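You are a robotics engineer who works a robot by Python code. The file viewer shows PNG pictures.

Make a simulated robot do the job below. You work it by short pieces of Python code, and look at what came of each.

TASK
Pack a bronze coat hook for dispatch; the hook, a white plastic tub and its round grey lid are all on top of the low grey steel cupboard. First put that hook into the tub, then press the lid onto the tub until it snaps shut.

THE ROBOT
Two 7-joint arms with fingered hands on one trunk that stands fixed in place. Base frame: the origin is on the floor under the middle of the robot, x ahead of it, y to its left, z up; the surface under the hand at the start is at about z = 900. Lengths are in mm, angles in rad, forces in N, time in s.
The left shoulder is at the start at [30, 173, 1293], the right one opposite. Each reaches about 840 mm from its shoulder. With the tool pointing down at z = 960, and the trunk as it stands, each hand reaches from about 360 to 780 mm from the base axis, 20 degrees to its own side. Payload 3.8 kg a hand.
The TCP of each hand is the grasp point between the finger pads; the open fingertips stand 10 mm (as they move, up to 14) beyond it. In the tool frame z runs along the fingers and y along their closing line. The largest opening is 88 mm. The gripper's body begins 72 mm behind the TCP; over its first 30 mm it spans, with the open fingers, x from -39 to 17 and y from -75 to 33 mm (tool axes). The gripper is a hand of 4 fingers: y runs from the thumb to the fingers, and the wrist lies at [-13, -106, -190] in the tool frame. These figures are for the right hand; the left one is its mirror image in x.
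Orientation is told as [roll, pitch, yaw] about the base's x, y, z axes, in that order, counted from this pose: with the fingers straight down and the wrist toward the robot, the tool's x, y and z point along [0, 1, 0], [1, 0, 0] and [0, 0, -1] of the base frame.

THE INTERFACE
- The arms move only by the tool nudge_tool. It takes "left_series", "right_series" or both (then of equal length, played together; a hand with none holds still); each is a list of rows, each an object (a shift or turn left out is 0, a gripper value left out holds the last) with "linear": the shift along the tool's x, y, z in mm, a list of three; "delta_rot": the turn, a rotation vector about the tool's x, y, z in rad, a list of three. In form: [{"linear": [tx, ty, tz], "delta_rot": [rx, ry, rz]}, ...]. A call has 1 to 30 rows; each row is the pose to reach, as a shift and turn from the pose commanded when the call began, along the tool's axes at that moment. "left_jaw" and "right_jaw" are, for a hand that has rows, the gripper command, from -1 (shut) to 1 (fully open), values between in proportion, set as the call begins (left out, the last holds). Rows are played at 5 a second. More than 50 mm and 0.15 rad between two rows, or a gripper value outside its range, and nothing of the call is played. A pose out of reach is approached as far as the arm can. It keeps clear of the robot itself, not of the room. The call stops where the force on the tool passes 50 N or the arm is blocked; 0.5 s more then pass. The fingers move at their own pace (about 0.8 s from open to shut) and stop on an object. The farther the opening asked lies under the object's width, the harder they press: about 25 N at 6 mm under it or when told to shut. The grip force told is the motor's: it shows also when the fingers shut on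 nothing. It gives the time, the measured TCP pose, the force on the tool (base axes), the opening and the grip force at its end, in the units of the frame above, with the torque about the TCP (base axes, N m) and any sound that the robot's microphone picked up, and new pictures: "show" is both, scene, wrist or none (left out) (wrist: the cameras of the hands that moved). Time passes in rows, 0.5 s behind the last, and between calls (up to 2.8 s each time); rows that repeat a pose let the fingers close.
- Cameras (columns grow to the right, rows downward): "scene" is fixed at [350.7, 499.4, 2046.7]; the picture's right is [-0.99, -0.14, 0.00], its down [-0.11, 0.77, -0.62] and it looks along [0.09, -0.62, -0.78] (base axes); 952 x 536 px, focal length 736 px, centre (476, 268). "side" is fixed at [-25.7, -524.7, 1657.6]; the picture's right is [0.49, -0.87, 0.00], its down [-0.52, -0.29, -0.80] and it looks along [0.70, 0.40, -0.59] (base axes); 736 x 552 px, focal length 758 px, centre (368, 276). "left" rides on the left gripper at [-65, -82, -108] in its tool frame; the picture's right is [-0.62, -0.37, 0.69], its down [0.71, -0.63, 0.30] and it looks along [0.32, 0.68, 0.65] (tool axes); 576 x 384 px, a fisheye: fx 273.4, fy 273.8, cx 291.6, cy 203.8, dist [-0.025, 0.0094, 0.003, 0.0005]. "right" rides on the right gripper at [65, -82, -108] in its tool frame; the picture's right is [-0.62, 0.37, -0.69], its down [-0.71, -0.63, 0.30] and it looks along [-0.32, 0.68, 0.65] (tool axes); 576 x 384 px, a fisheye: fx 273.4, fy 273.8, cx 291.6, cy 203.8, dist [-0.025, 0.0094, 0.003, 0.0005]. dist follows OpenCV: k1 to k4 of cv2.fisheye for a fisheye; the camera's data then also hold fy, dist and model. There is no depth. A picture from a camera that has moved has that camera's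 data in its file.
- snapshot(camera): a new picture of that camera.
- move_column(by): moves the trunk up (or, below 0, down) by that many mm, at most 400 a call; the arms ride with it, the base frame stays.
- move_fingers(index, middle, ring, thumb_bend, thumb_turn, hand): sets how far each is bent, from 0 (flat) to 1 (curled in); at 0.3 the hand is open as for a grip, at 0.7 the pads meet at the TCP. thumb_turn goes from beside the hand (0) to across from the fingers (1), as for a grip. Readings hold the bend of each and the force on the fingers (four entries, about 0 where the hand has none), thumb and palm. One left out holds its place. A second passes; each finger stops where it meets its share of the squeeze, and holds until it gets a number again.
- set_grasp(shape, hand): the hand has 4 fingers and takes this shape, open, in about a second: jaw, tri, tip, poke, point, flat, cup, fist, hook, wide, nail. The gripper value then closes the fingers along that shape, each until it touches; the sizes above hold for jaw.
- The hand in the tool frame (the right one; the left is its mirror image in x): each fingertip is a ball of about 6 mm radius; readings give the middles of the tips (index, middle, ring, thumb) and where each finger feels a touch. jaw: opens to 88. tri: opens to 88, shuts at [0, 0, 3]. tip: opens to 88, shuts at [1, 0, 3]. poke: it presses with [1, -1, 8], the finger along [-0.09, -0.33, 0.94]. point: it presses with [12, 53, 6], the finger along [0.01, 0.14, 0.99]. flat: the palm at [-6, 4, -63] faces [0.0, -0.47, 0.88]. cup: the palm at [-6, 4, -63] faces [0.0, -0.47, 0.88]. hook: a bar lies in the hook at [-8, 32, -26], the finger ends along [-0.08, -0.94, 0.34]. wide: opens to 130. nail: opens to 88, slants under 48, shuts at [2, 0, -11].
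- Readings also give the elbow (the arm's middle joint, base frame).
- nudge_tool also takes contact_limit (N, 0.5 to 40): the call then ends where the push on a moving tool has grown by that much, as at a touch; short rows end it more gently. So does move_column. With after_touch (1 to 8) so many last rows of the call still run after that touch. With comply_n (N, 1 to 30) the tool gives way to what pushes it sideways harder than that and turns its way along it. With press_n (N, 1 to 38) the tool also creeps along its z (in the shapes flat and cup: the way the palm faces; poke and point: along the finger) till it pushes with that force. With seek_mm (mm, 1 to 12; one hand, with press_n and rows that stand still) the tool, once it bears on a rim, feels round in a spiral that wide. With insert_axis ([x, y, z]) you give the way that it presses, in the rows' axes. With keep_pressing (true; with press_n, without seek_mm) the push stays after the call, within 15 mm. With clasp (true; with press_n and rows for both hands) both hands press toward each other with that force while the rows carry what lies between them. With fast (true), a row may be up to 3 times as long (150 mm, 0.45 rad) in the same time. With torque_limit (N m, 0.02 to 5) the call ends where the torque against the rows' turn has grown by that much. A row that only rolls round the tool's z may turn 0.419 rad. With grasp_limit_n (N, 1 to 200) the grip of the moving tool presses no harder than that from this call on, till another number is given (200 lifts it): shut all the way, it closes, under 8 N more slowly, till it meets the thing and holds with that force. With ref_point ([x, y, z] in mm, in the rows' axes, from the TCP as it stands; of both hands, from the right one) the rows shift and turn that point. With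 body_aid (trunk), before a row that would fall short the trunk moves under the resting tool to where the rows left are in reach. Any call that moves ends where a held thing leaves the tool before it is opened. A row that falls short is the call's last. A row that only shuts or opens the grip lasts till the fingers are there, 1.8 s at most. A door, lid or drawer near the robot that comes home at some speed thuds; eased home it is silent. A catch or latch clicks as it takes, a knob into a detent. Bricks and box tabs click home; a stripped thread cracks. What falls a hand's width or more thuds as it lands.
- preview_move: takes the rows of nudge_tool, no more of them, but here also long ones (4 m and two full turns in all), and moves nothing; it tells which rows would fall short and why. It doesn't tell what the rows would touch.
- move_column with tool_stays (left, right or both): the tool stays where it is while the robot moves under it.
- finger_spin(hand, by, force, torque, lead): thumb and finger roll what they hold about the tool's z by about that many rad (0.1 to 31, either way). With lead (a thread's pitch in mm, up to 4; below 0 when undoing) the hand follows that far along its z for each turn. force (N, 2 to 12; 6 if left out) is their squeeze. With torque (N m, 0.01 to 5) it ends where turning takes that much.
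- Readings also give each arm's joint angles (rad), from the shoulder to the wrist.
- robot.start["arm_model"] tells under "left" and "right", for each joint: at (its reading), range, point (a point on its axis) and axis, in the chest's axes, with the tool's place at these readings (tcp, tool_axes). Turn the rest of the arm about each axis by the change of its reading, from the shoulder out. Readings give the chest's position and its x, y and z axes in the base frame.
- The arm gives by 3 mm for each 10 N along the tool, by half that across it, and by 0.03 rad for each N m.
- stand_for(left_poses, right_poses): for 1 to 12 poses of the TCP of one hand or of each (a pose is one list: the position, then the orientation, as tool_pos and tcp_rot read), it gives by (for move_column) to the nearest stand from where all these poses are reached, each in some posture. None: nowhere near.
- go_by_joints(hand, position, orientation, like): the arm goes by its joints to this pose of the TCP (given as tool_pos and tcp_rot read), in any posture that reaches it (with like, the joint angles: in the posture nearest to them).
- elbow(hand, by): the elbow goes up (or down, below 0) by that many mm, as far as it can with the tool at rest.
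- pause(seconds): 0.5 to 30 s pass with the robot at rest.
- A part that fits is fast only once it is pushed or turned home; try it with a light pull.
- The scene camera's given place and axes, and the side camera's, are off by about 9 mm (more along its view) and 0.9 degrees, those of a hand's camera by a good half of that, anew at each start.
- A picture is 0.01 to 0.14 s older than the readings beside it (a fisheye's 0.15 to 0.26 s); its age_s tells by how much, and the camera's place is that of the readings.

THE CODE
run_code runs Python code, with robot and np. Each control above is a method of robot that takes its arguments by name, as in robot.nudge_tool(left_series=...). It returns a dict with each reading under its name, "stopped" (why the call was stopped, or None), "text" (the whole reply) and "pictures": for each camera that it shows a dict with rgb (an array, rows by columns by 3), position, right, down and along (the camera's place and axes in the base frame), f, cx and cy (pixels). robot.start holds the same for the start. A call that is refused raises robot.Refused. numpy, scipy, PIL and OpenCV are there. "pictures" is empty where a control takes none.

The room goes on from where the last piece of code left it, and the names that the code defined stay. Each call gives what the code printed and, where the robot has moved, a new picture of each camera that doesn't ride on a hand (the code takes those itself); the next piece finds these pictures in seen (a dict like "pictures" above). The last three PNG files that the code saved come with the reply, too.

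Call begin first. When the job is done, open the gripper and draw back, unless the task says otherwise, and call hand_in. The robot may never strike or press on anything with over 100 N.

Request:
begin()

```text
The code runs in /workdir/runs/start0.
clock: 0.0
left_tool_pos: [593.6, -10.4, 1206.5]
left_tcp_rot: [0.0, 0.0, -0.001]
left_contact_force: [0.1, -0.1, 1.0]
left_moment: [0.0, 0.0, 0.0]
left_width: 87.8
left_grasp_force: 0.0
left_shape: jaw
left_bend: [0.3, 0.3, 0.3, 0.3, 0.97]
left_finger forces: [0.1, 0.1, 0.0, 0.0, 0.0, 0.0]
left_fingertips: [[-4.8, 49.1, 2.3], [8.7, 49.8, 2.7], [23.5, 50.2, 0.8], [0.0, -49.9, 0.5]]
left_joint angles: [-0.822, 0.878, -0.658, 1.515, -0.164, 0.386, 0.506]
left_elbow: [225.0, 67.8, 1528.2]
right_tool_pos: [464.4, -370.1, 1251.9]
right_tcp_rot: [-0.001, 0.0, 0.001]
right_contact_force: [-0.5, -0.5, 0.8]
right_moment: [-0.02, 0.01, 0.0]
right_width: 87.4
right_grasp_force: 0.1
right_shape: jaw
right_bend: [0.3, 0.3, 0.3, 0.3, 0.97]
right_finger forces: [0.1, 0.0, 0.1, 0.0, 0.0, 0.0]
right_fingertips: [[5.6, 48.6, 2.0], [-9.4, 49.9, 2.5], [-23.2, 49.8, 0.6], [-0.3, -49.8, 1.3]]
right_joint angles: [0.464, 0.133, 0.052, 1.908, -0.04, 0.379, -0.501]
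right_elbow: [98.7, -312.2, 1576.0]
trunk travel left (down, up): [-300.0, 290.0]
chest position: [1.1, 0.6, 1293.5]
chest axes: [[1.0, -0.0002, -0.0003], [0.0002, 1.0, 0.0001], [0.0003, -0.0001, 1.0]]
at 0 s; pictures: scene, side
```

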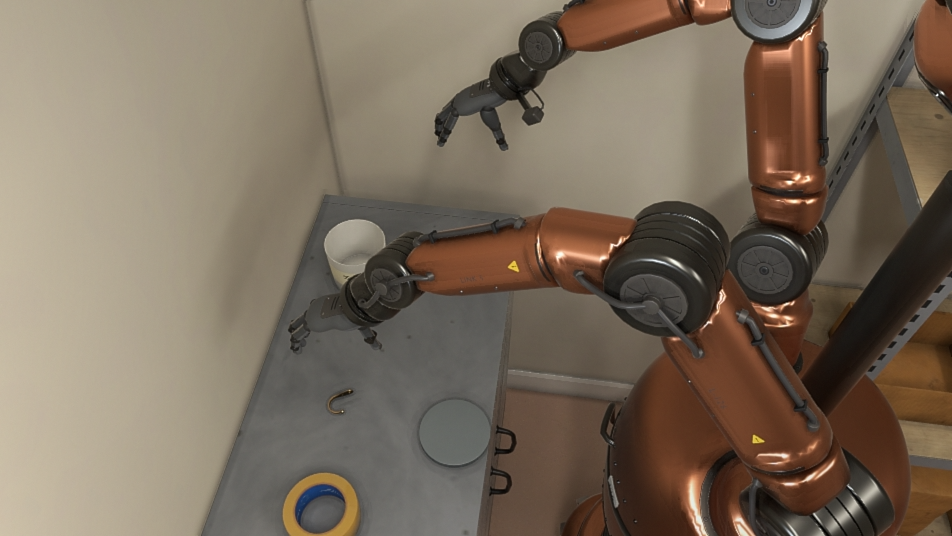

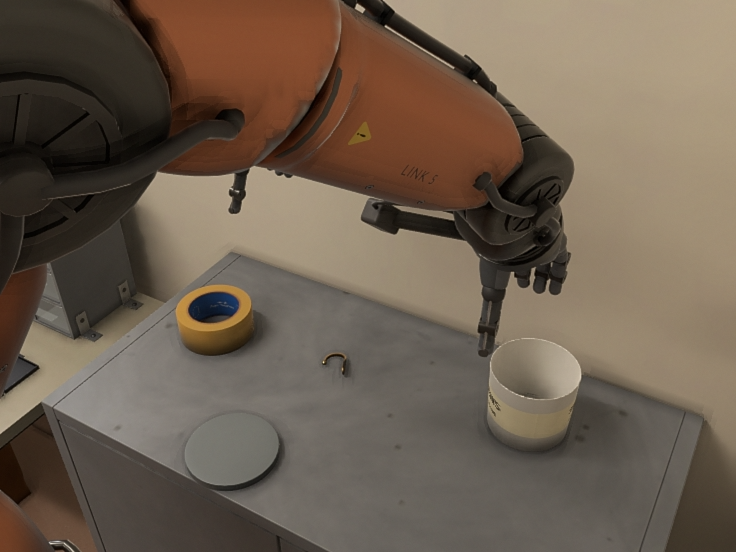

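```python
import numpy as np, cv2
from PIL import Image
print(robot.start.keys())
print(robot.start['arm_model'])
pics={}
for c in ['scene','side','left','right']:
    r=robot.snapshot(camera=c)
    p=r['pictures'][c]; pics[c]=p
    print(c,{k:v for k,v in p.items() if k!='rgb'})
Image.fromarray(pics['left']['rgb']).resize((1152,768),Image.LANCZOS).save('l.png')
Image.fromarray(pics['right']['rgb']).resize((1152,768),Image.LANCZOS).save('r.png')
a=Image.fromarray(pics['side']['rgb']).crop((150,270,610,510)).resize((1380,720),Image.LANCZOS); a.save('s.png')
```

```text
dict_keys(['stopped', 'text', 'clock', 'left_tool_pos', 'left_tcp_rot', 'left_contact_force', 'left_moment', 'left_width', 'left_grasp_force', 'left_shape', 'left_bend', 'left_finger forces', 'left_fingertips', 'left_joint angles', 'left_elbow', 'right_tool_pos', 'right_tcp_rot', 'right_contact_force', 'right_moment', 'right_width', 'right_grasp_force', 'right_shape', 'right_bend', 'right_finger forces', 'right_fingertips', 'right_joint angles', 'right_elbow', 'trunk travel left (down, up)', 'chest position', 'chest axes', 'pictures', 'arm_model'])
{'left': {'at': [-0.82257, 0.87755, -0.65834, 1.51442, -0.16371, 0.38607, 0.50615], 'range': [[-2.25147, 2.25147], [-1.46608, 2.05949], [-2.56563, 2.56563], [0.03491, 2.56563], [-2.86234, 2.86234], [-2.00713, 2.00713], [-3.00197, 3.00197]], 'point': [[29.7, 119.4, -148.3], [29.6, 173.6, 0.2], [80.2, 143.6, 77.0], [226.4, 67.7, 235.3], [321.5, 39.6, 213.1], [487.6, 2.5, 103.5], [529.8, 2.5, 47.6]], 'axis': [[-0.0003, 0.343, 0.9393], [0.733, 0.6391, -0.2332], [-0.5231, 0.3104, -0.7938], [0.3137, 0.9361, 0.1593], [-0.8207, 0.183, 0.5413], [0.3874, 0.8746, 0.2917], [-0.6021, 0.0004, 0.7984]], 'slides': [False, False, False, False, False, False, False], 'tcp': [593.6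, -10.1, -86.2], 'tool_axes': [[0.0004, 1.0, -0.0002], [1.0, -0.0004, 0.0003], [0.0003, -0.0002, -1.0]]}, 'right': {'at': [0.46513, 0.13317, 0.05271, 1.90764, -0.04014, 0.37874, -0.50178], 'range': [[-2.25147, 2.25147], [-1.46608, 2.05949], [-2.56563, 2.56563], [0.03491, 2.56563], [-2.86234, 2.86234], [-2.00713, 2.00713], [-3.00197, 3.00197]], 'point': [[29.7, -119.1, -148.3], [29.6, -173.3, 0.3], [41.1, -211.6, 88.4], [100.1, -312.5, 284.7], [192.6, -346.5, 260.1], [358.2, -382.6, 149.4], [400.3, -382.6, 93.5]], 'axis': [[0.0003, 0.3428, -0.9394], [0.4484, 0.8396, 0.3065], [0.1185, -0.3957, 0.9107], [0.4012, 0.8581, 0.3207], [0.8181, -0.1782, -0.5467], [0.3843, 0.8767, 0.2893], [0.602, -0.0003, -0.7985]], 'slides': [False, False, False, False, False, False, False], 'tcp': [464.1, -370.1, -40.4], 'tool_axes': [[0.0003, 1.0, -0.0002], [1.0, -0.0003, 0.0002], [0.0002, -0.0002, -1.0]]}}
scene {'position': array([ 350.7,  499.4, 2046.7]), 'right': array([-0.99  , -0.1413,  0.    ]), 'down': array([-0.1106,  0.7749, -0.6223]), 'along': array([ 0.088 , -0.6161, -0.7828]), 'f': 736.3, 'cx': 476.0, 'cy': 268.0, 'age_s': 0.103}
side {'position': array([ -25.7, -524.7, 1657.6]), 'right': array([ 0.4937, -0.8696,  0.    ]), 'down': array([-0.5172, -0.2936, -0.8039]), 'along': array([ 0.6991,  0.3969, -0.5947]), 'f': 758.3, 'cx': 368.0, 'cy': 276.0, 'age_s': 0.094}
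left {'position': array([ 510.4,  -75.6, 1315.6]), 'right': array([-0.3684, -0.6196, -0.6931]), 'down': array([-0.6303,  0.7145, -0.3037]), 'along': array([ 0.6834,  0.325 , -0.6537]), 'f': 273.4, 'cx': 291.6, 'cy': 203.8, 'fy': 273.8, 'dist': array([-0.025 ,  0.0094,  0.003 ,  0.0005]), 'model': 'fisheye', 'age_s': 0.24}
right {'position': array([ 382. , -304.5, 1360.4]), 'right': array([ 0.3684, -0.6212,  0.6916]), 'down': array([-0.6303, -0.7138, -0.3053]), 'along': array([ 0.6834, -0.3234, -0.6545]), 'f': 273.4, 'cx': 291.6, 'cy': 203.8, 'fy': 273.8, 'dist': array([-0.025 ,  0.0094,  0.003 ,  0.0005]), 'model': 'fisheye', 'age_s': 0.227}
at 0 s; pictures: l.png, r.png, s.png
```

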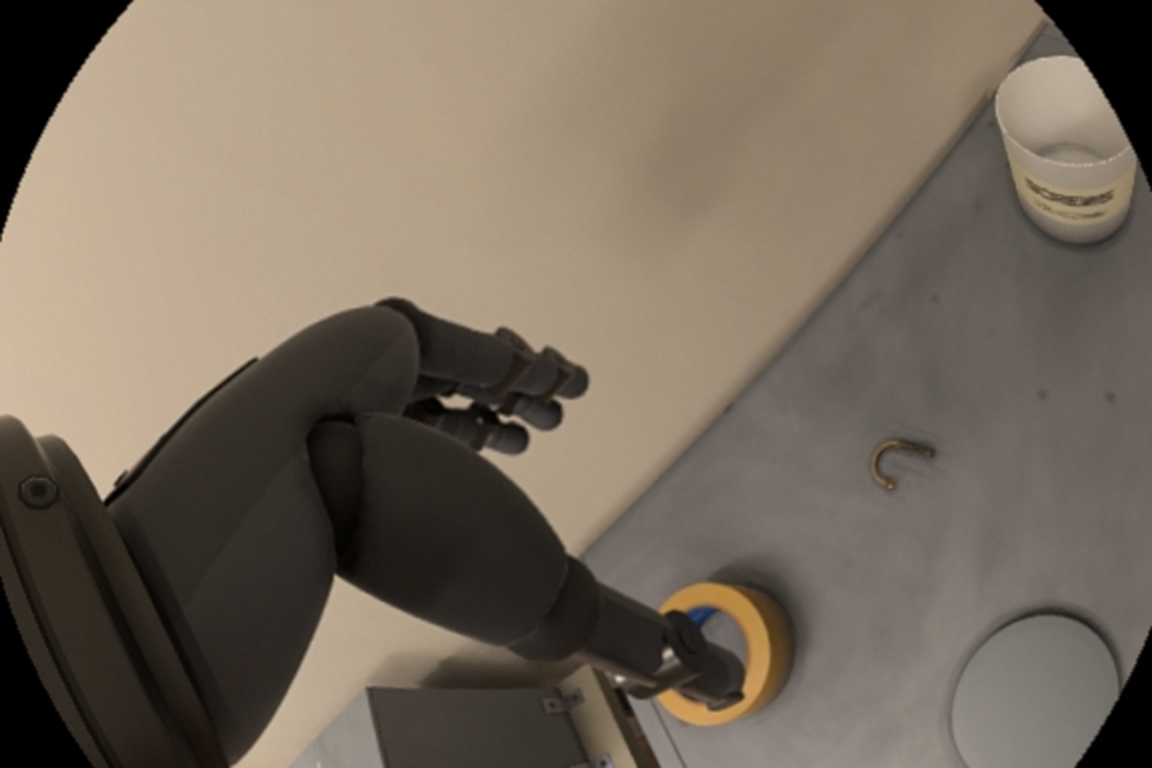

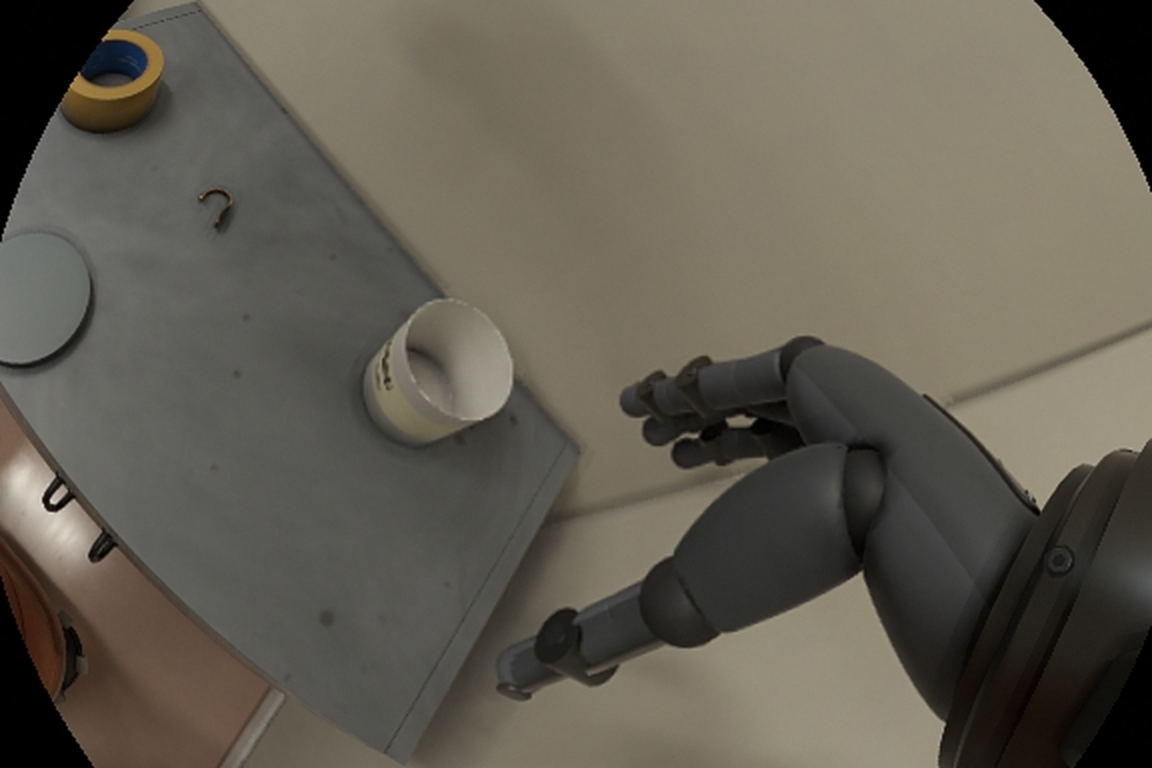

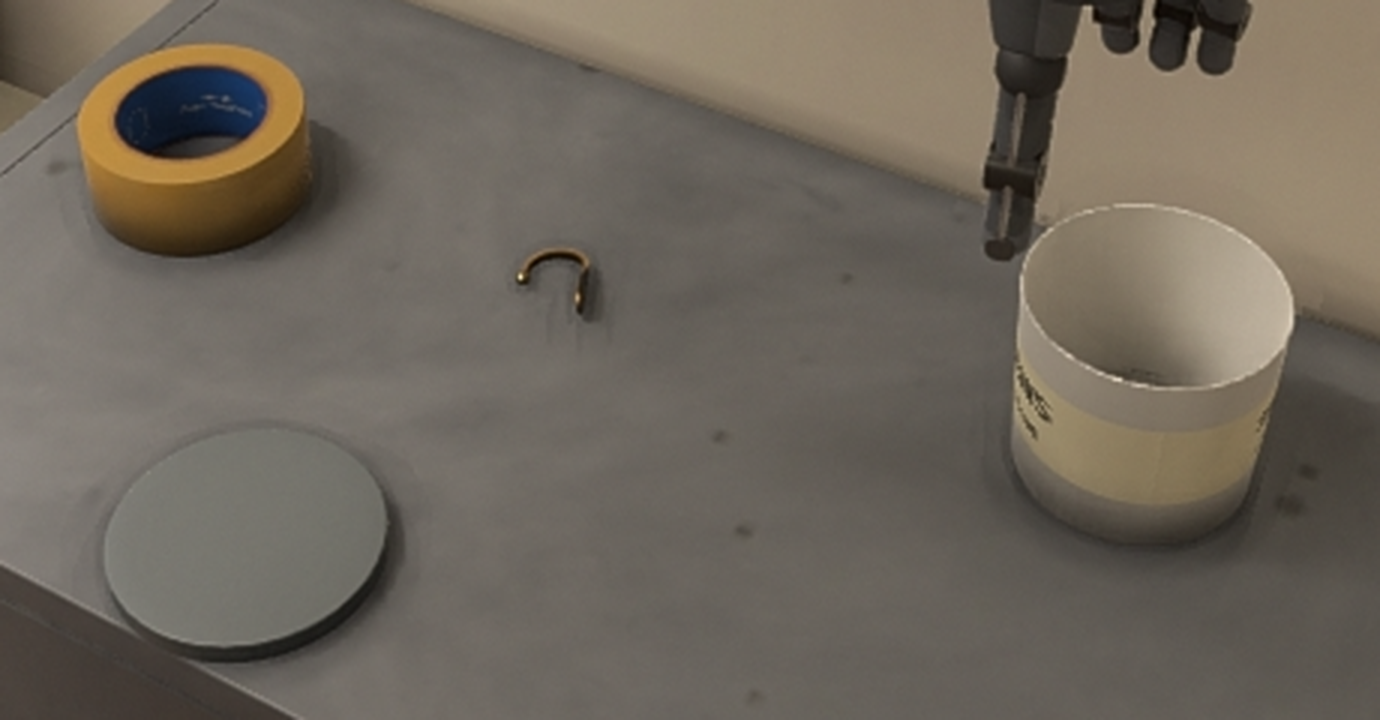

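```python
from scipy.spatial.transform import Rotation as Rot
from scipy.optimize import least_squares
def ray(p,u,v):
    if p.get('model')=='fisheye':
        xd=(u-p['cx'])/p['f']; yd=(v-p['cy'])/p['fy']
        td=np.hypot(xd,yd); k=p['dist']; t=td
        for _ in range(20):
            f=t*(1+k[0]*t**2+k[1]*t**4+k[2]*t**6+k[3]*t**8)-td
            df=1+3*k[0]*t**2+5*k[1]*t**4+7*k[2]*t**6+9*k[3]*t**8
            t-=f/df
        s=np.sin(t)/max(td,1e-9)
        d=np.array([xd*s,yd*s,np.cos(t)])
    else:
        d=np.array([(u-p['cx'])/p['f'],(v-p['cy'])/p['f'],1.])
    w=d[0]*np.array(p['right'])+d[1]*np.array(p['down'])+d[2]*np.array(p['along'])
    return np.array(p['position'],float),w/np.linalg.norm(w)
def proj(p,P):
    P=np.atleast_2d(P)-np.array(p['position'])
    x=P@np.array(p['right']);y=P@np.array(p['down']);z=P@np.array(p['along'])
    if p.get('model')=='fisheye':
        r=np.hypot(x,y);t=np.arctan2(r,z);k=p['dist']
        td=t*(1+k[0]*t**2+k[1]*t**4+k[2]*t**6+k[3]*t**8)
        return np.stack([p['cx']+p['f']*td*x/r,p['cy']+p['fy']*td*y/r],-1)
    return np.stack([p['cx']+p['f']*x/z,p['cy']+p['f']*y/z],-1)
def onz(p,u,v,z):
    o,d=ray(p,u,v); return o+d*(z-o[2])/d[2]
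def tri(obs):
    A=np.zeros((3,3));b=np.zeros(3);rs=[]
    for p,u,v in obs:
        o,d=ray(p,u,v);M=np.eye(3)-np.outer(d,d);A+=M;b+=M@o;rs.append((o,M))
    X=np.linalg.solve(A,b)
    return X.round(1),[round(float(np.linalg.norm(M@(X-o))),1) for o,M in rs]
P=pics
print('hook ball',tri([(P['scene'],341,413),(P['side'],324,362.5),(P['left'],445.5,243),(P['right'],100.5,98.5)]))
print('hook plate end',tri([(P['scene'],352,391),(P['side'],343.5,374),(P['left'],466,226.5),(P['right'],108.5,113)]))
print('spot1',tri([(P['side'],150+719/3,270+437/3),(P['left'],521,197.5),(P['right'],123,158.5)]))
print('spot2',tri([(P['side'],150+743/3,270+531/3),(P['left'],555,199),(P['right'],118.5,186.5)]))
print('lid',tri([(P['scene'],454.5,431),(P['side'],232,449)]))
print('tub',tri([(P['scene'],354.5,242),(P['side'],535.5,369),(P['right'],230,180)]))
for c,pts in [('scene',[(419,431),(490,431),(454,398),(454,464)]),('side',[(185,453),(279,445),(232,412),(228,486)])]:
    print([onz(P[c],u,v,908).round() for u,v in pts])
for c,pts in [('scene',[(324,243),(385,241),(354,219.5),(354,265)]),('side',[(490,364),(581,374),(533,338),(537,400)])]:
    print([onz(P[c],u,v,990).round() for u,v in pts])
print('corners',onz(P['scene'],325,195,900),onz(P['scene'],510,330,900),onz(P['scene'],487,535,900),onz(P['scene'],203,535,900),onz(P['side'],43,404,900),onz(P['side'],236,253,900),onz(P['side'],703,417,900))
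Image.fromarray(pics['scene']['rgb']).crop((270,190,540,490)).resize((1080,1200),Image.LANCZOS).save('s.png')
```

```text
hook ball (array([654.1, -58.9, 891.8]), [12.3, 4.7, 16.1, 3.8])
hook plate end (array([ 644.9, -100. ,  897.1]), [11.7, 3.2, 14.2, 3.6])
spot1 (array([ 600.4, -195.9,  902.6]), [5.9, 8.8, 6.2])
spot2 (array([ 557.1, -230.5,  903.6]), [6.2, 9.1, 6.5])
lid (array([462.2, -49.3, 894.5]), [4.7, 4.7])
tub (array([ 701.9, -362. ,  982.6]), [6.6, 2.6, 4.3])
[array([524., -37., 908.]), array([406., -54., 908.]), array([ 476., -107.,  908.]), array([457.,  12., 908.])]
[array([414.,  -9., 908.]), array([ 484., -105.,  908.]), array([500., -17., 908.]), array([401., -88., 908.])]
[array([ 762., -351.,  990.]), array([ 649., -372.,  990.]), array([ 720., -418.,  990.]), array([ 693., -308.,  990.])]
[array([ 672., -308.,  990.]), array([ 711., -415.,  990.]), array([ 747., -339.,  990.]), array([ 640., -382.,  990.])]
corners [ 830.93209957 -556.41473473  900.        ] [ 395.96919623 -265.85481073  900.        ] [388.34144873 115.96130288 900.        ] [822.54112402 177.93343835 900.        ] [389.40739789 222.15996467 900.        ] [809.65054256 215.44857298 900.        ] [ 810.14343675 -567.317472    900.        ]
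at 0 s; pictures: s.png
```

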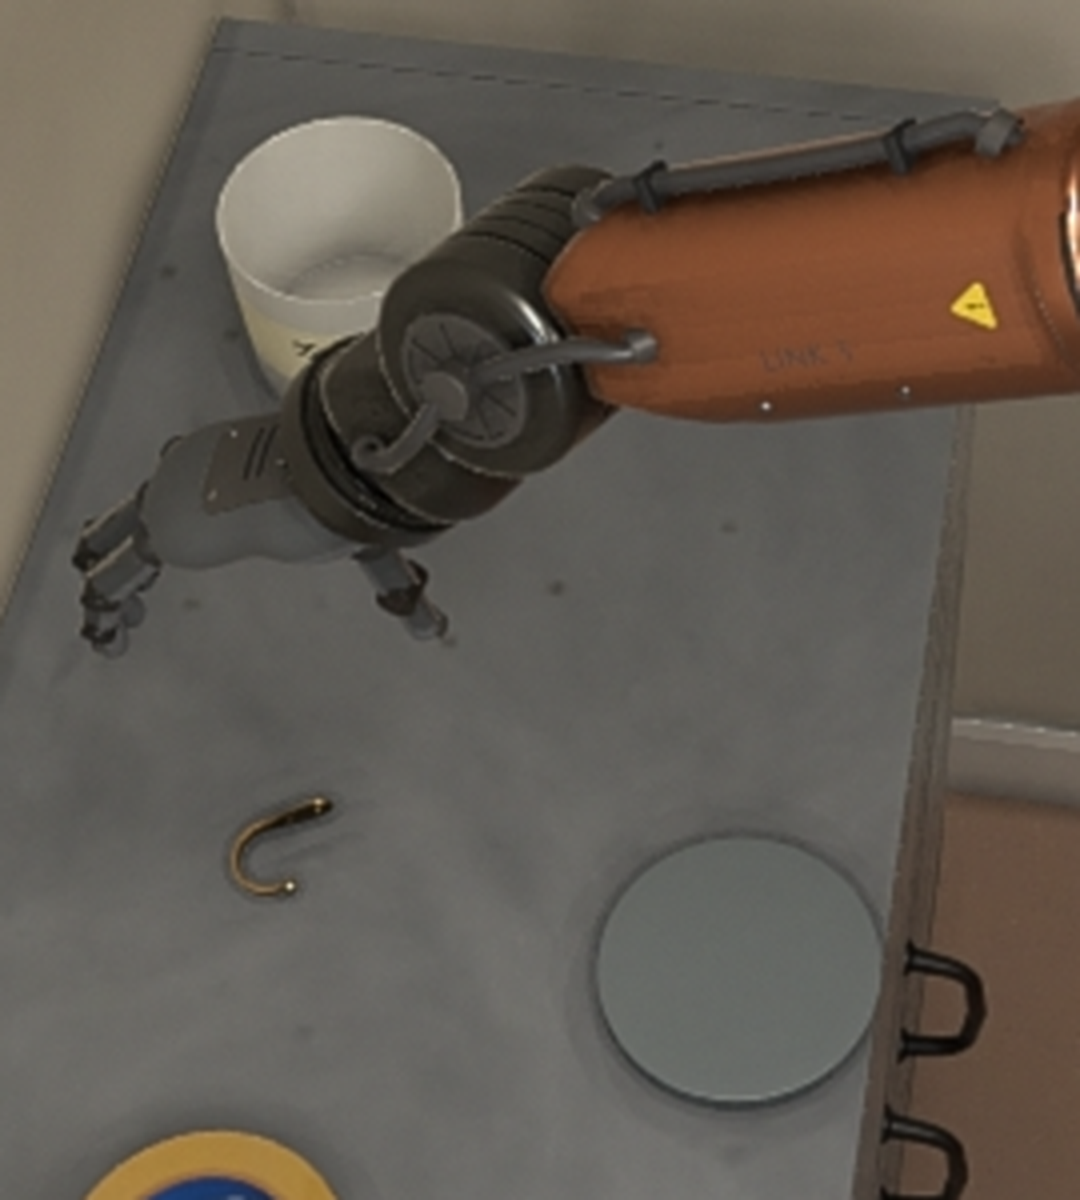

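```python
R0=np.array([[0,1,0],[1,0,0],[0,0,-1.]]).T
def Rof(rpy): return Rot.from_euler('xyz',rpy).as_matrix()@R0
def rpyof(R): return Rot.from_matrix(R@R0.T).as_euler('xyz')
last={'r':robot.start}
def upd(r):
    last['r']=r; return r
def pose(h):
    r=last['r']; return np.array(r[h+'_tool_pos'],float),Rof(r[h+'_tcp_rot'])
def rows_to(h,pos,R=None,step=30,astep=0.1,hold=0,frm=None):
    p0,Rc=pose(h) if frm is None else frm
    if R is None: R=Rc
    d=Rc.T@(np.array(pos,float)-p0); rv=Rot.from_matrix(Rc.T@R).as_rotvec()
    n=max(1,int(np.ceil(max(np.linalg.norm(d)/step,np.linalg.norm(rv)/astep))))
    rows=[{'linear':(d*i/n).tolist(),'delta_rot':(rv*i/n).tolist()} for i in range(1,n+1)]
    return rows+[rows[-1]]*hold
def brief(r,h):
    print(h,'pos',r[h+'_tool_pos'],'rot',r[h+'_tcp_rot'],'F',r[h+'_contact_force'],'M',r[h+'_moment'],'w',r[h+'_width'],'g',r[h+'_grasp_force'],'stop',r['stopped'])
    extra=[l for l in r['text'].split('\n') if not l.startswith(('left_','right_','clock','trunk travel','chest'))]
    if extra: print('   ',extra)
def go(h,pos,rpy=None,step=30,astep=0.1,hold=0,jaw=None,**kw):
    R=None if rpy is None else Rof(rpy)
    rows=rows_to(h,pos,R,step,astep,hold)
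    a={h+'_series':rows}
    if jaw is not None: a[h+'_jaw']=jaw
    r=upd(robot.nudge_tool(**a,**kw)); brief(r,h); return r
def prev(h,pos,rpy=None):
    R=None if rpy is None else Rof(rpy)
    rows=rows_to(h,pos,R,45,0.14)
    r=robot.preview_move(**{h+'_series':rows}); print(r['text']); return r
views=[]
def snap(c,save=None,scale=2):
    r=robot.snapshot(camera=c); p=dict(r['pictures'][c]); p['cam']=c
    if c in('left','right'):
        rr=r if (c+'_tool_pos') in r else last['r']
        p['tp']=np.array(rr[c+'_tool_pos'],float); p['tR']=Rof(rr[c+'_tcp_rot']); p['tips']=np.array(rr[c+'_fingertips'])
    views.append(p)
    if save:
        im=Image.fromarray(p['rgb']); im.resize((im.width*scale,im.height*scale),Image.LANCZOS).save(save)
    print('view',len(views)-1,c)
    return p
for c in ['scene','side','left','right']: snap(c)
print(robot.snapshot(camera='left').keys())
prev('left',[590,40,1060],[0,0,0])
prev('left',[440,60,1060],[0,0,0])
prev('left',[480,300,1200],[0,0,0])
```

```text
view 0 scene
view 1 side
view 2 left
view 3 right
dict_keys(['stopped', 'text', 'taken', 'pictures'])
every row is in reach
left fingertips at the last pose, as now bent (base frame): [[639.0, 35.0, 1058.0], [640.0, 49.0, 1057.0], [640.0, 63.0, 1060.0], [540.0, 40.0, 1059.0]]
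every row is in reach
left fingertips at the last pose, as now bent (base frame): [[489.0, 55.0, 1058.0], [490.0, 69.0, 1057.0], [490.0, 83.0, 1060.0], [390.0, 60.0, 1059.0]]
every row is in reach
left fingertips at the last pose, as now bent (base frame): [[529.0, 295.0, 1198.0], [530.0, 309.0, 1197.0], [530.0, 323.0, 1200.0], [430.0, 300.0, 1199.0]]
at 0 s; pictures: scene, side
```

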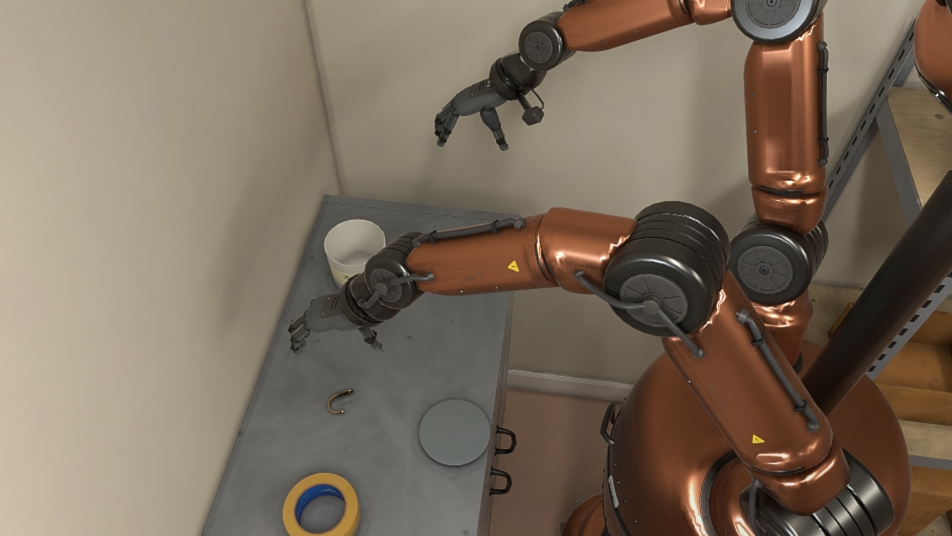

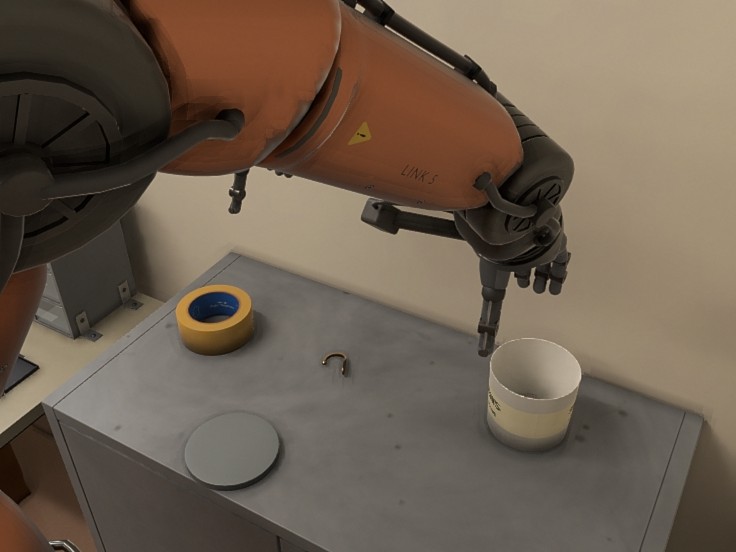

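```python
go('left',[590,-20,1050],[0,0,0],hold=2); snap('left','a.png')
go('left',[440,0,1050],[0,0,0],hold=2); snap('left','b.png')
go('left',[480,40,1100],[0,0,-0.6],hold=2); snap('left','c.png')
```

```text
left pos [590.2, -21.1, 1049.3] rot [0.0, 0.0, -0.001] F [0.6, -0.3, -0.2] M [-0.01, 0.01, 0.0] w 87.8 g 0.2 stop None
    ["left joints allow a turn about the tool's z of: [1.92, -1.396]"]
view 4 left
left pos [440.7, 2.5, 1051.3] rot [0.0, 0.0, -0.001] F [0.8, 0.3, 0.0] M [-0.01, -0.04, 0.0] w 87.8 g 0.0 stop None
    ["left joints allow a turn about the tool's z of: [6.283, -1.222]"]
view 5 left
left pos [480.6, 37.7, 1098.2] rot [0.0, 0.003, -0.602] F [-0.1, 0.4, 0.3] M [-0.01, -0.01, 0.01] w 87.8 g 0.1 stop None
    ["left joints allow a turn about the tool's z of: [0.175, -3.84]"]
view 6 left
at 6 s; pictures: scene, side, a.png, b.png, c.png
```

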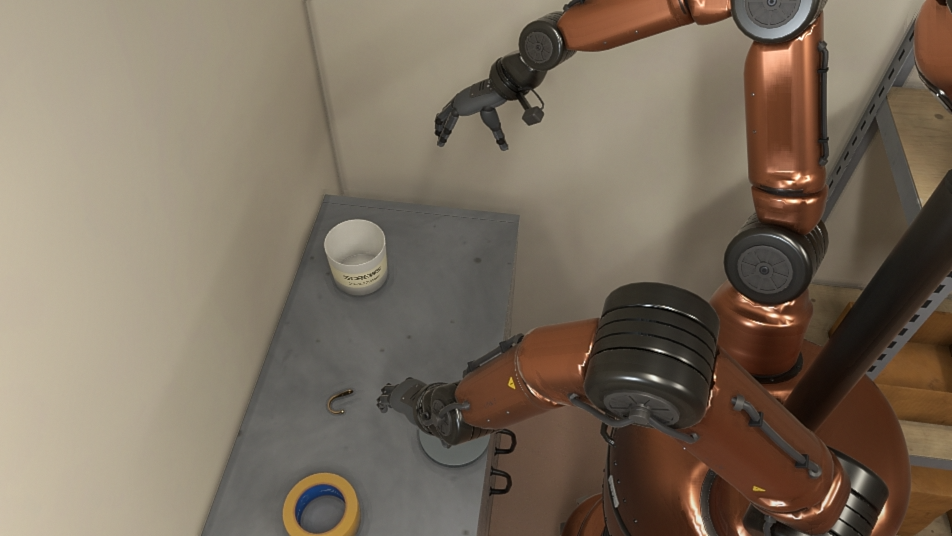

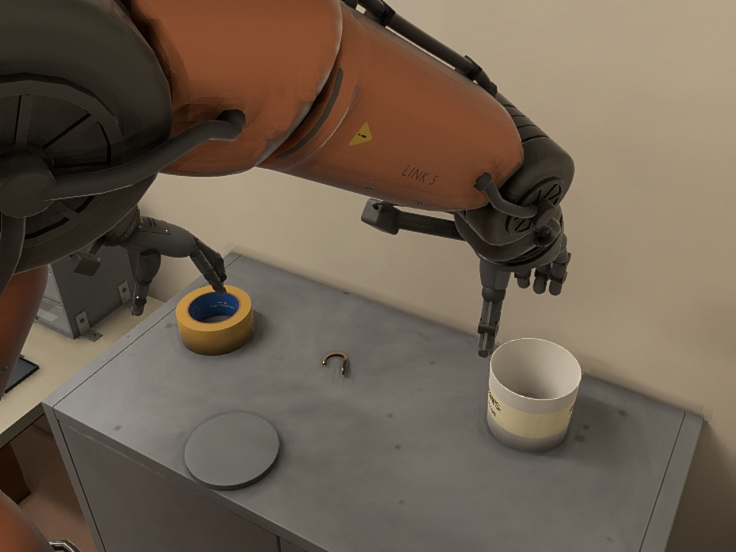

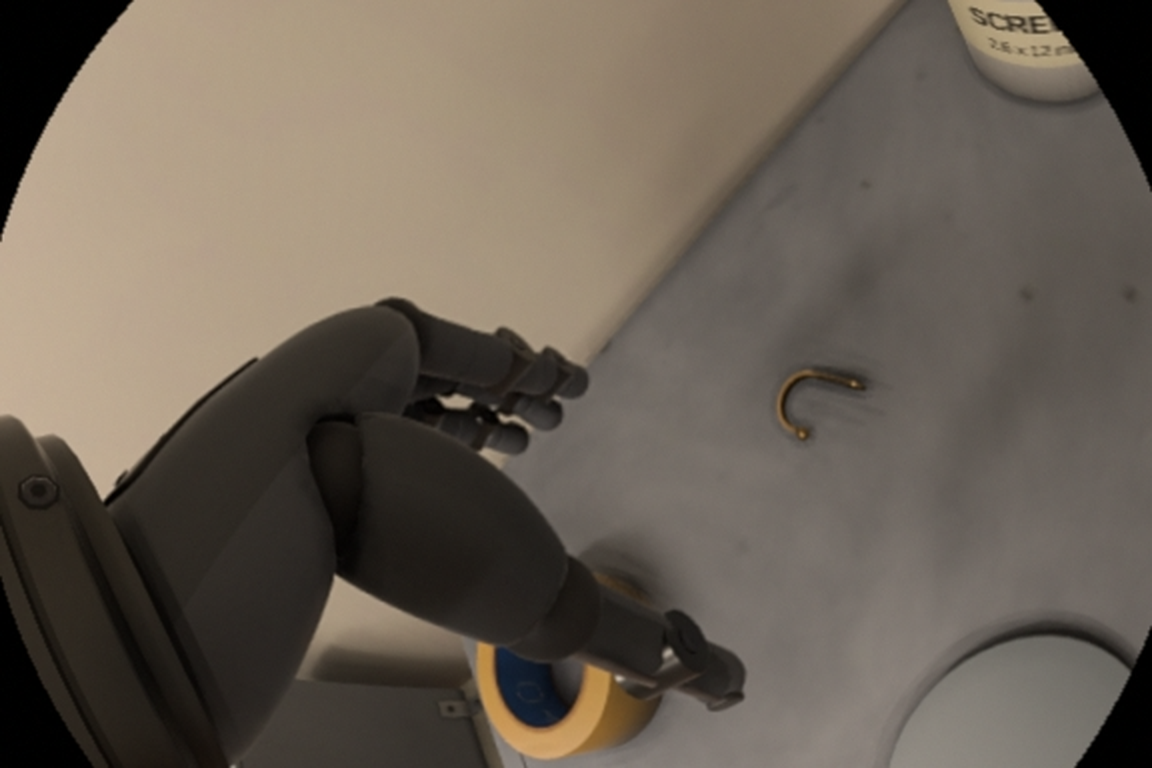

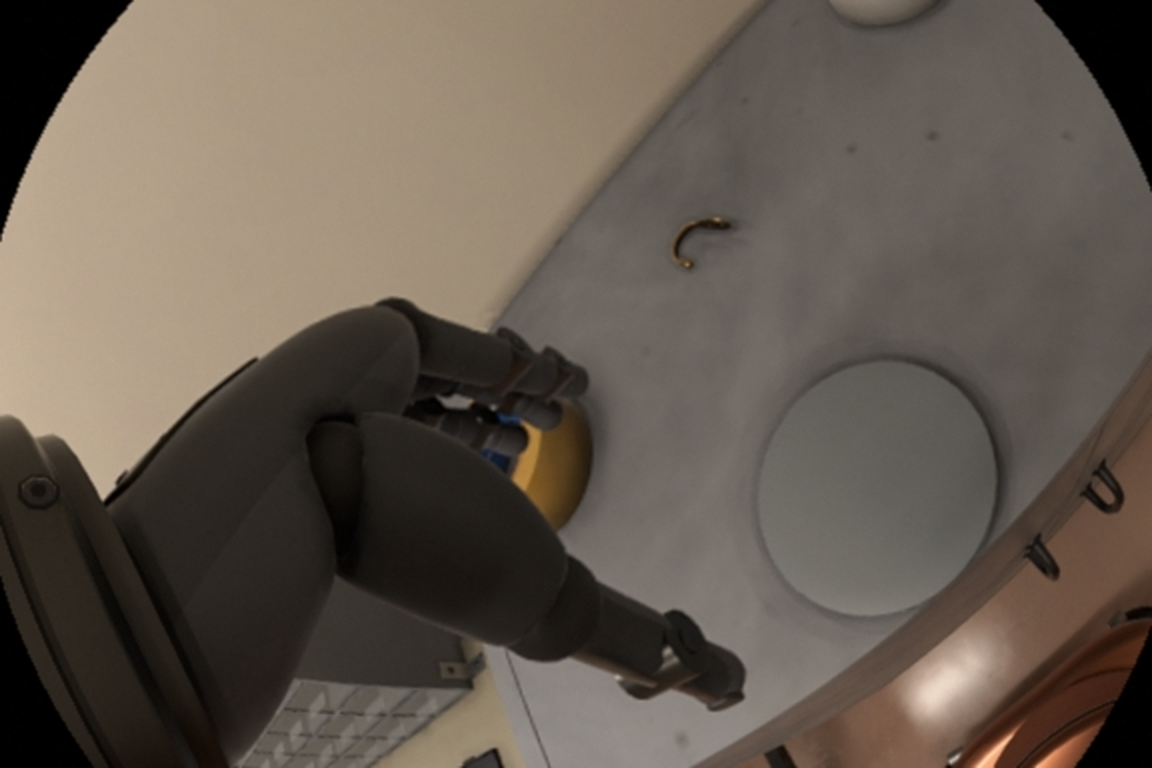

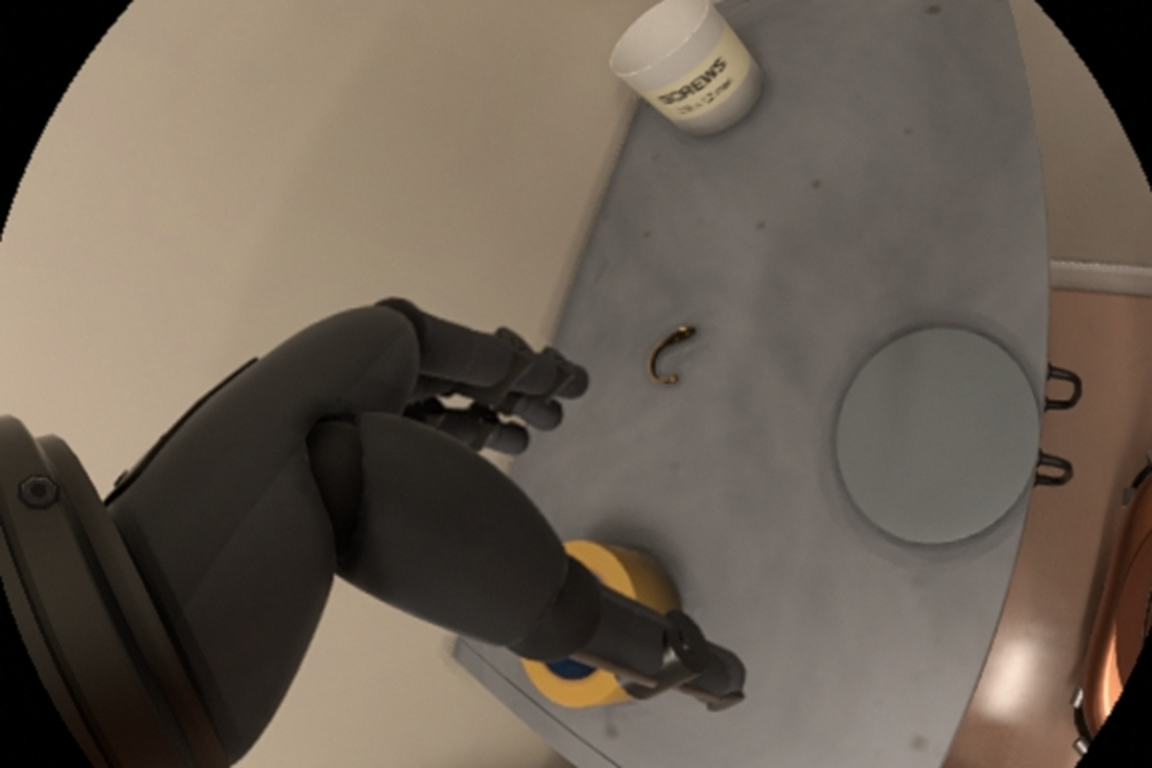

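```python
go('left',[470,260,1200],[0,0,0])
snap('scene');snap('side')
go('right',[560,-330,1120],[0,0,0],hold=2); snap('right','a.png')
go('right',[580,-160,1040],[0,0,0],hold=2); snap('right','b.png')
go('right',[450,-120,1040],[0,0,0],hold=2); snap('right','c.png')
```

```text
left pos [467.8, 260.1, 1200.9] rot [-0.003, -0.002, 0.006] F [0.3, -0.3, -0.1] M [-0.01, 0.0, 0.0] w 87.8 g 0.1 stop None
    ["left joints allow a turn about the tool's z of: [0.0, 0.0]"]
view 7 scene
view 8 side
right pos [558.0, -330.7, 1120.9] rot [-0.001, 0.0, 0.001] F [0.6, 0.1, -0.6] M [-0.01, 0.01, 0.0] w 87.8 g 0.1 stop None
    ["right joints allow a turn about the tool's z of: [2.618, -1.745]"]
view 9 right
right pos [582.8, -161.0, 1038.2] rot [-0.001, 0.0, -0.001] F [-1.3, -0.7, 0.6] M [0.0, 0.02, 0.03] w 87.8 g 0.0 stop None
    ["right joints allow a turn about the tool's z of: [2.269, -1.92]"]
view 10 right
right pos [451.1, -119.7, 1042.2] rot [-0.001, 0.0, 0.001] F [0.5, 0.2, 1.3] M [0.03, 0.01, -0.01] w 87.8 g 0.0 stop None
    ["right joints allow a turn about the tool's z of: [0.698, -0.873]"]
view 11 right
at 13 s; pictures: scene, side, a.png, b.png, c.png
```

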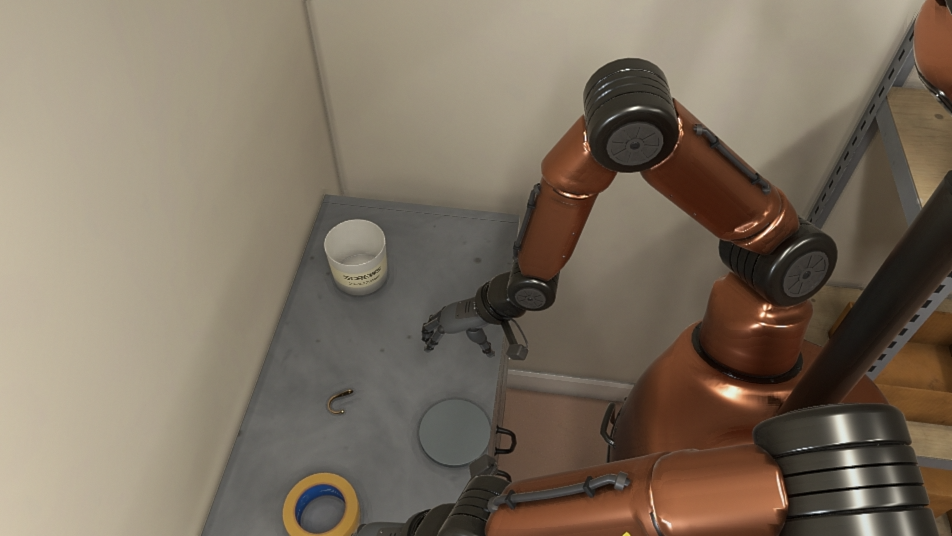

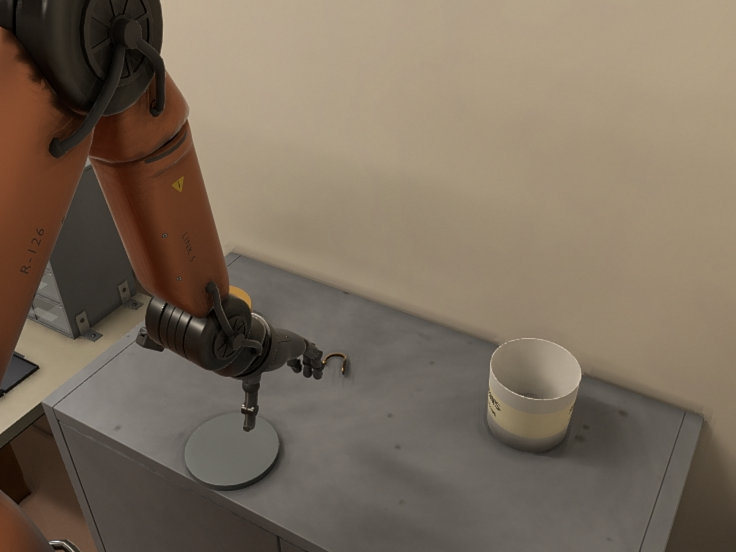

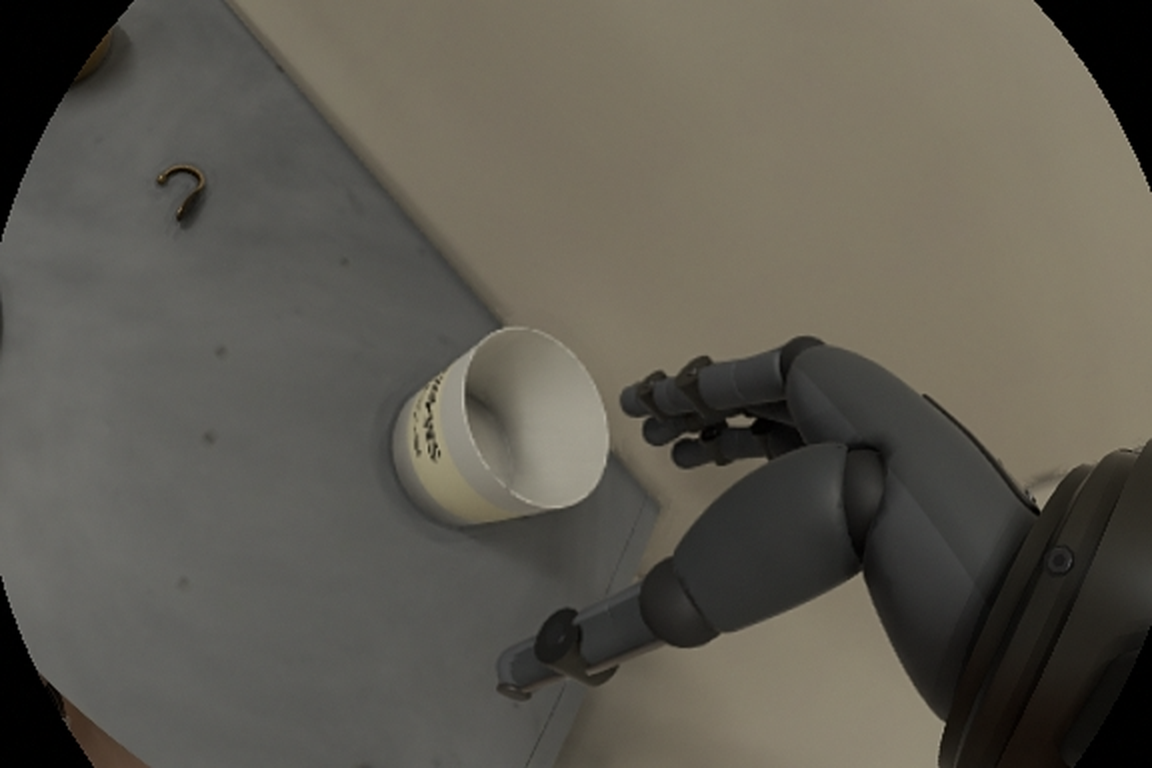

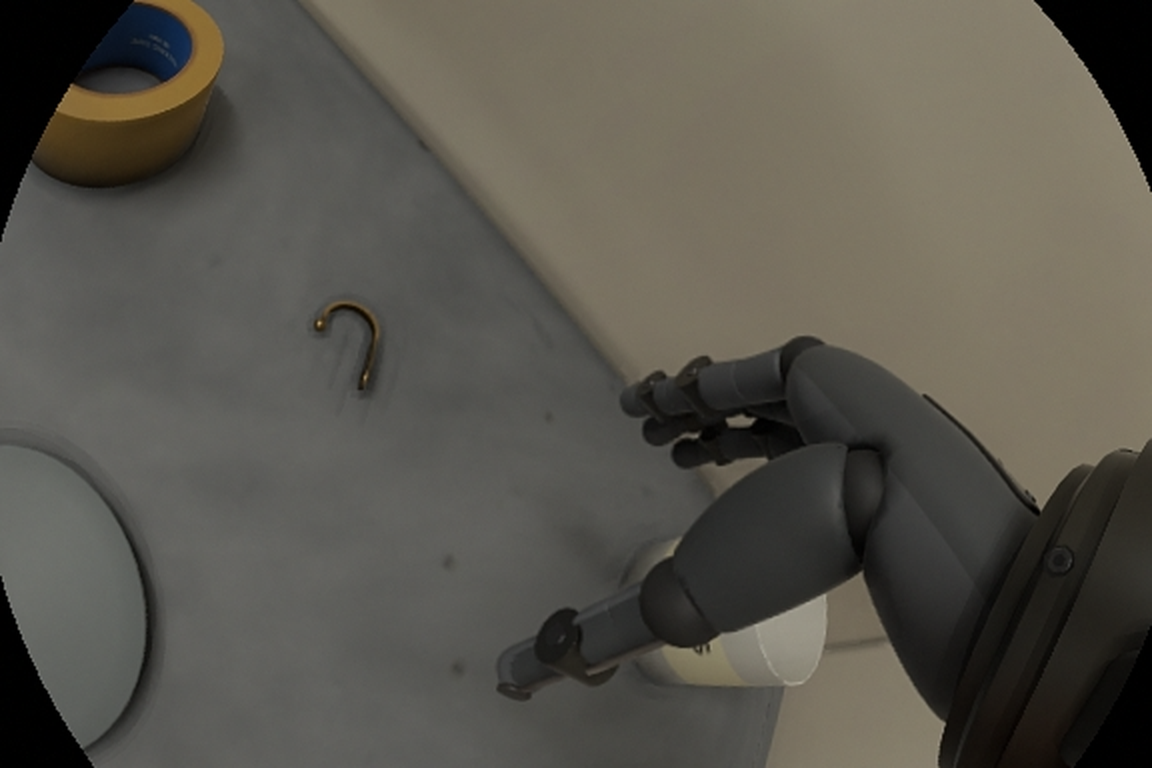

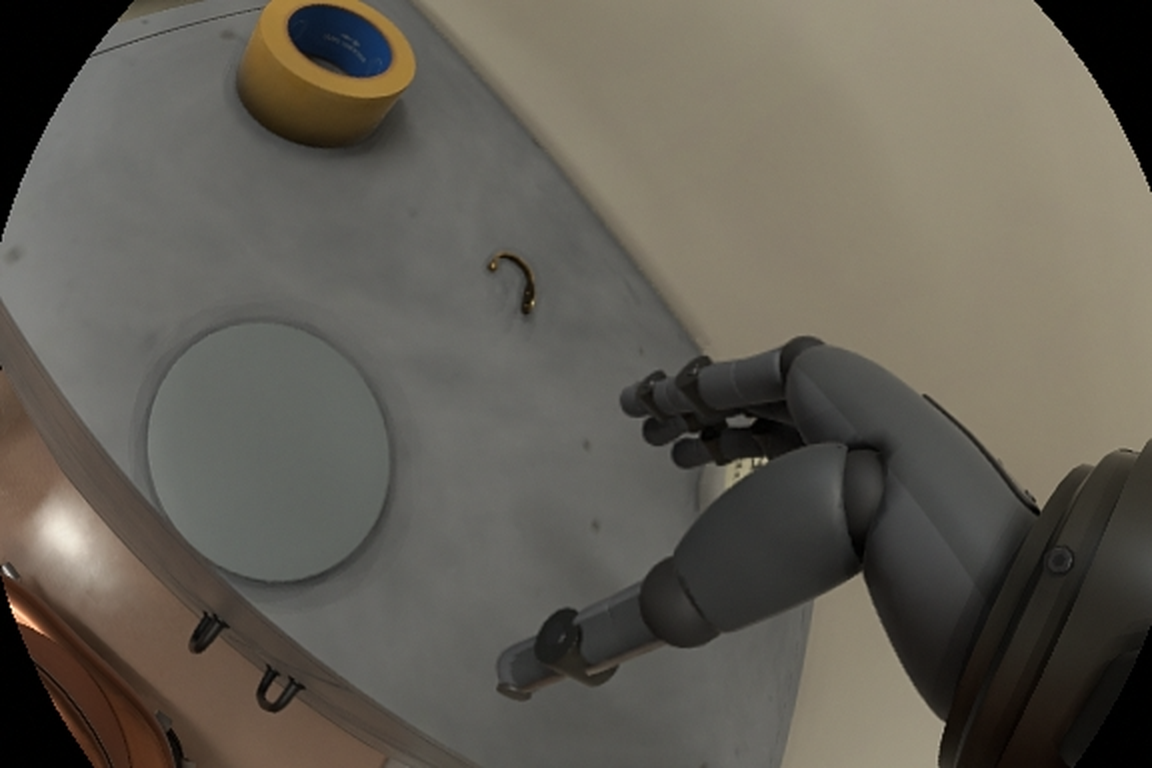

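```python
print('wall base',onz(P['scene'],560,392,0),onz(P['scene'],620,400,0))
go('right',[560,-140,1040],[0,0,0.7],hold=2); snap('right','a.png')
go('right',[600,-220,1100],[0,0,-0.6],hold=2); snap('right','b.png')
print(last['r']['right_elbow'],last['r']['chest position'])
go('right',[470,-200,1000],[0,0,0.6],hold=2); snap('right','c.png')
print(last['r']['right_elbow'],last['r']['chest position'])
```

```text
wall base [ 250.23476205 -657.50365823    0.        ] [  63.62708751 -655.84006339    0.        ]
right pos [559.7, -139.3, 1038.6] rot [-0.001, -0.003, 0.698] F [0.2, 1.2, 0.9] M [0.01, 0.01, 0.0] w 87.8 g 0.1 stop None
    ["right joints allow a turn about the tool's z of: [3.316, -1.745]"]
view 12 right
right pos [600.0, -218.4, 1100.3] rot [0.003, 0.003, -0.599] F [0.5, 0.9, -0.4] M [-0.03, -0.01, 0.01] w 87.8 g 0.0 stop None
    ["right joints allow a turn about the tool's z of: [1.571, -2.269]"]
view 13 right
[282.1, -82.2, 1478.2] [0.8, -0.5, 1292.0]
right pos [470.2, -200.6, 999.6] rot [-0.004, 0.001, 0.597] F [0.4, 0.2, 0.7] M [-0.03, -0.02, -0.01] w 87.8 g 0.0 stop None
    ["right joints allow a turn about the tool's z of: [1.571, 0.0]"]
view 14 right
[270.4, -305.2, 1464.2] [0.8, -0.4, 1292.1]
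at 22 s; pictures: scene, side, a.png, b.png, c.png
```

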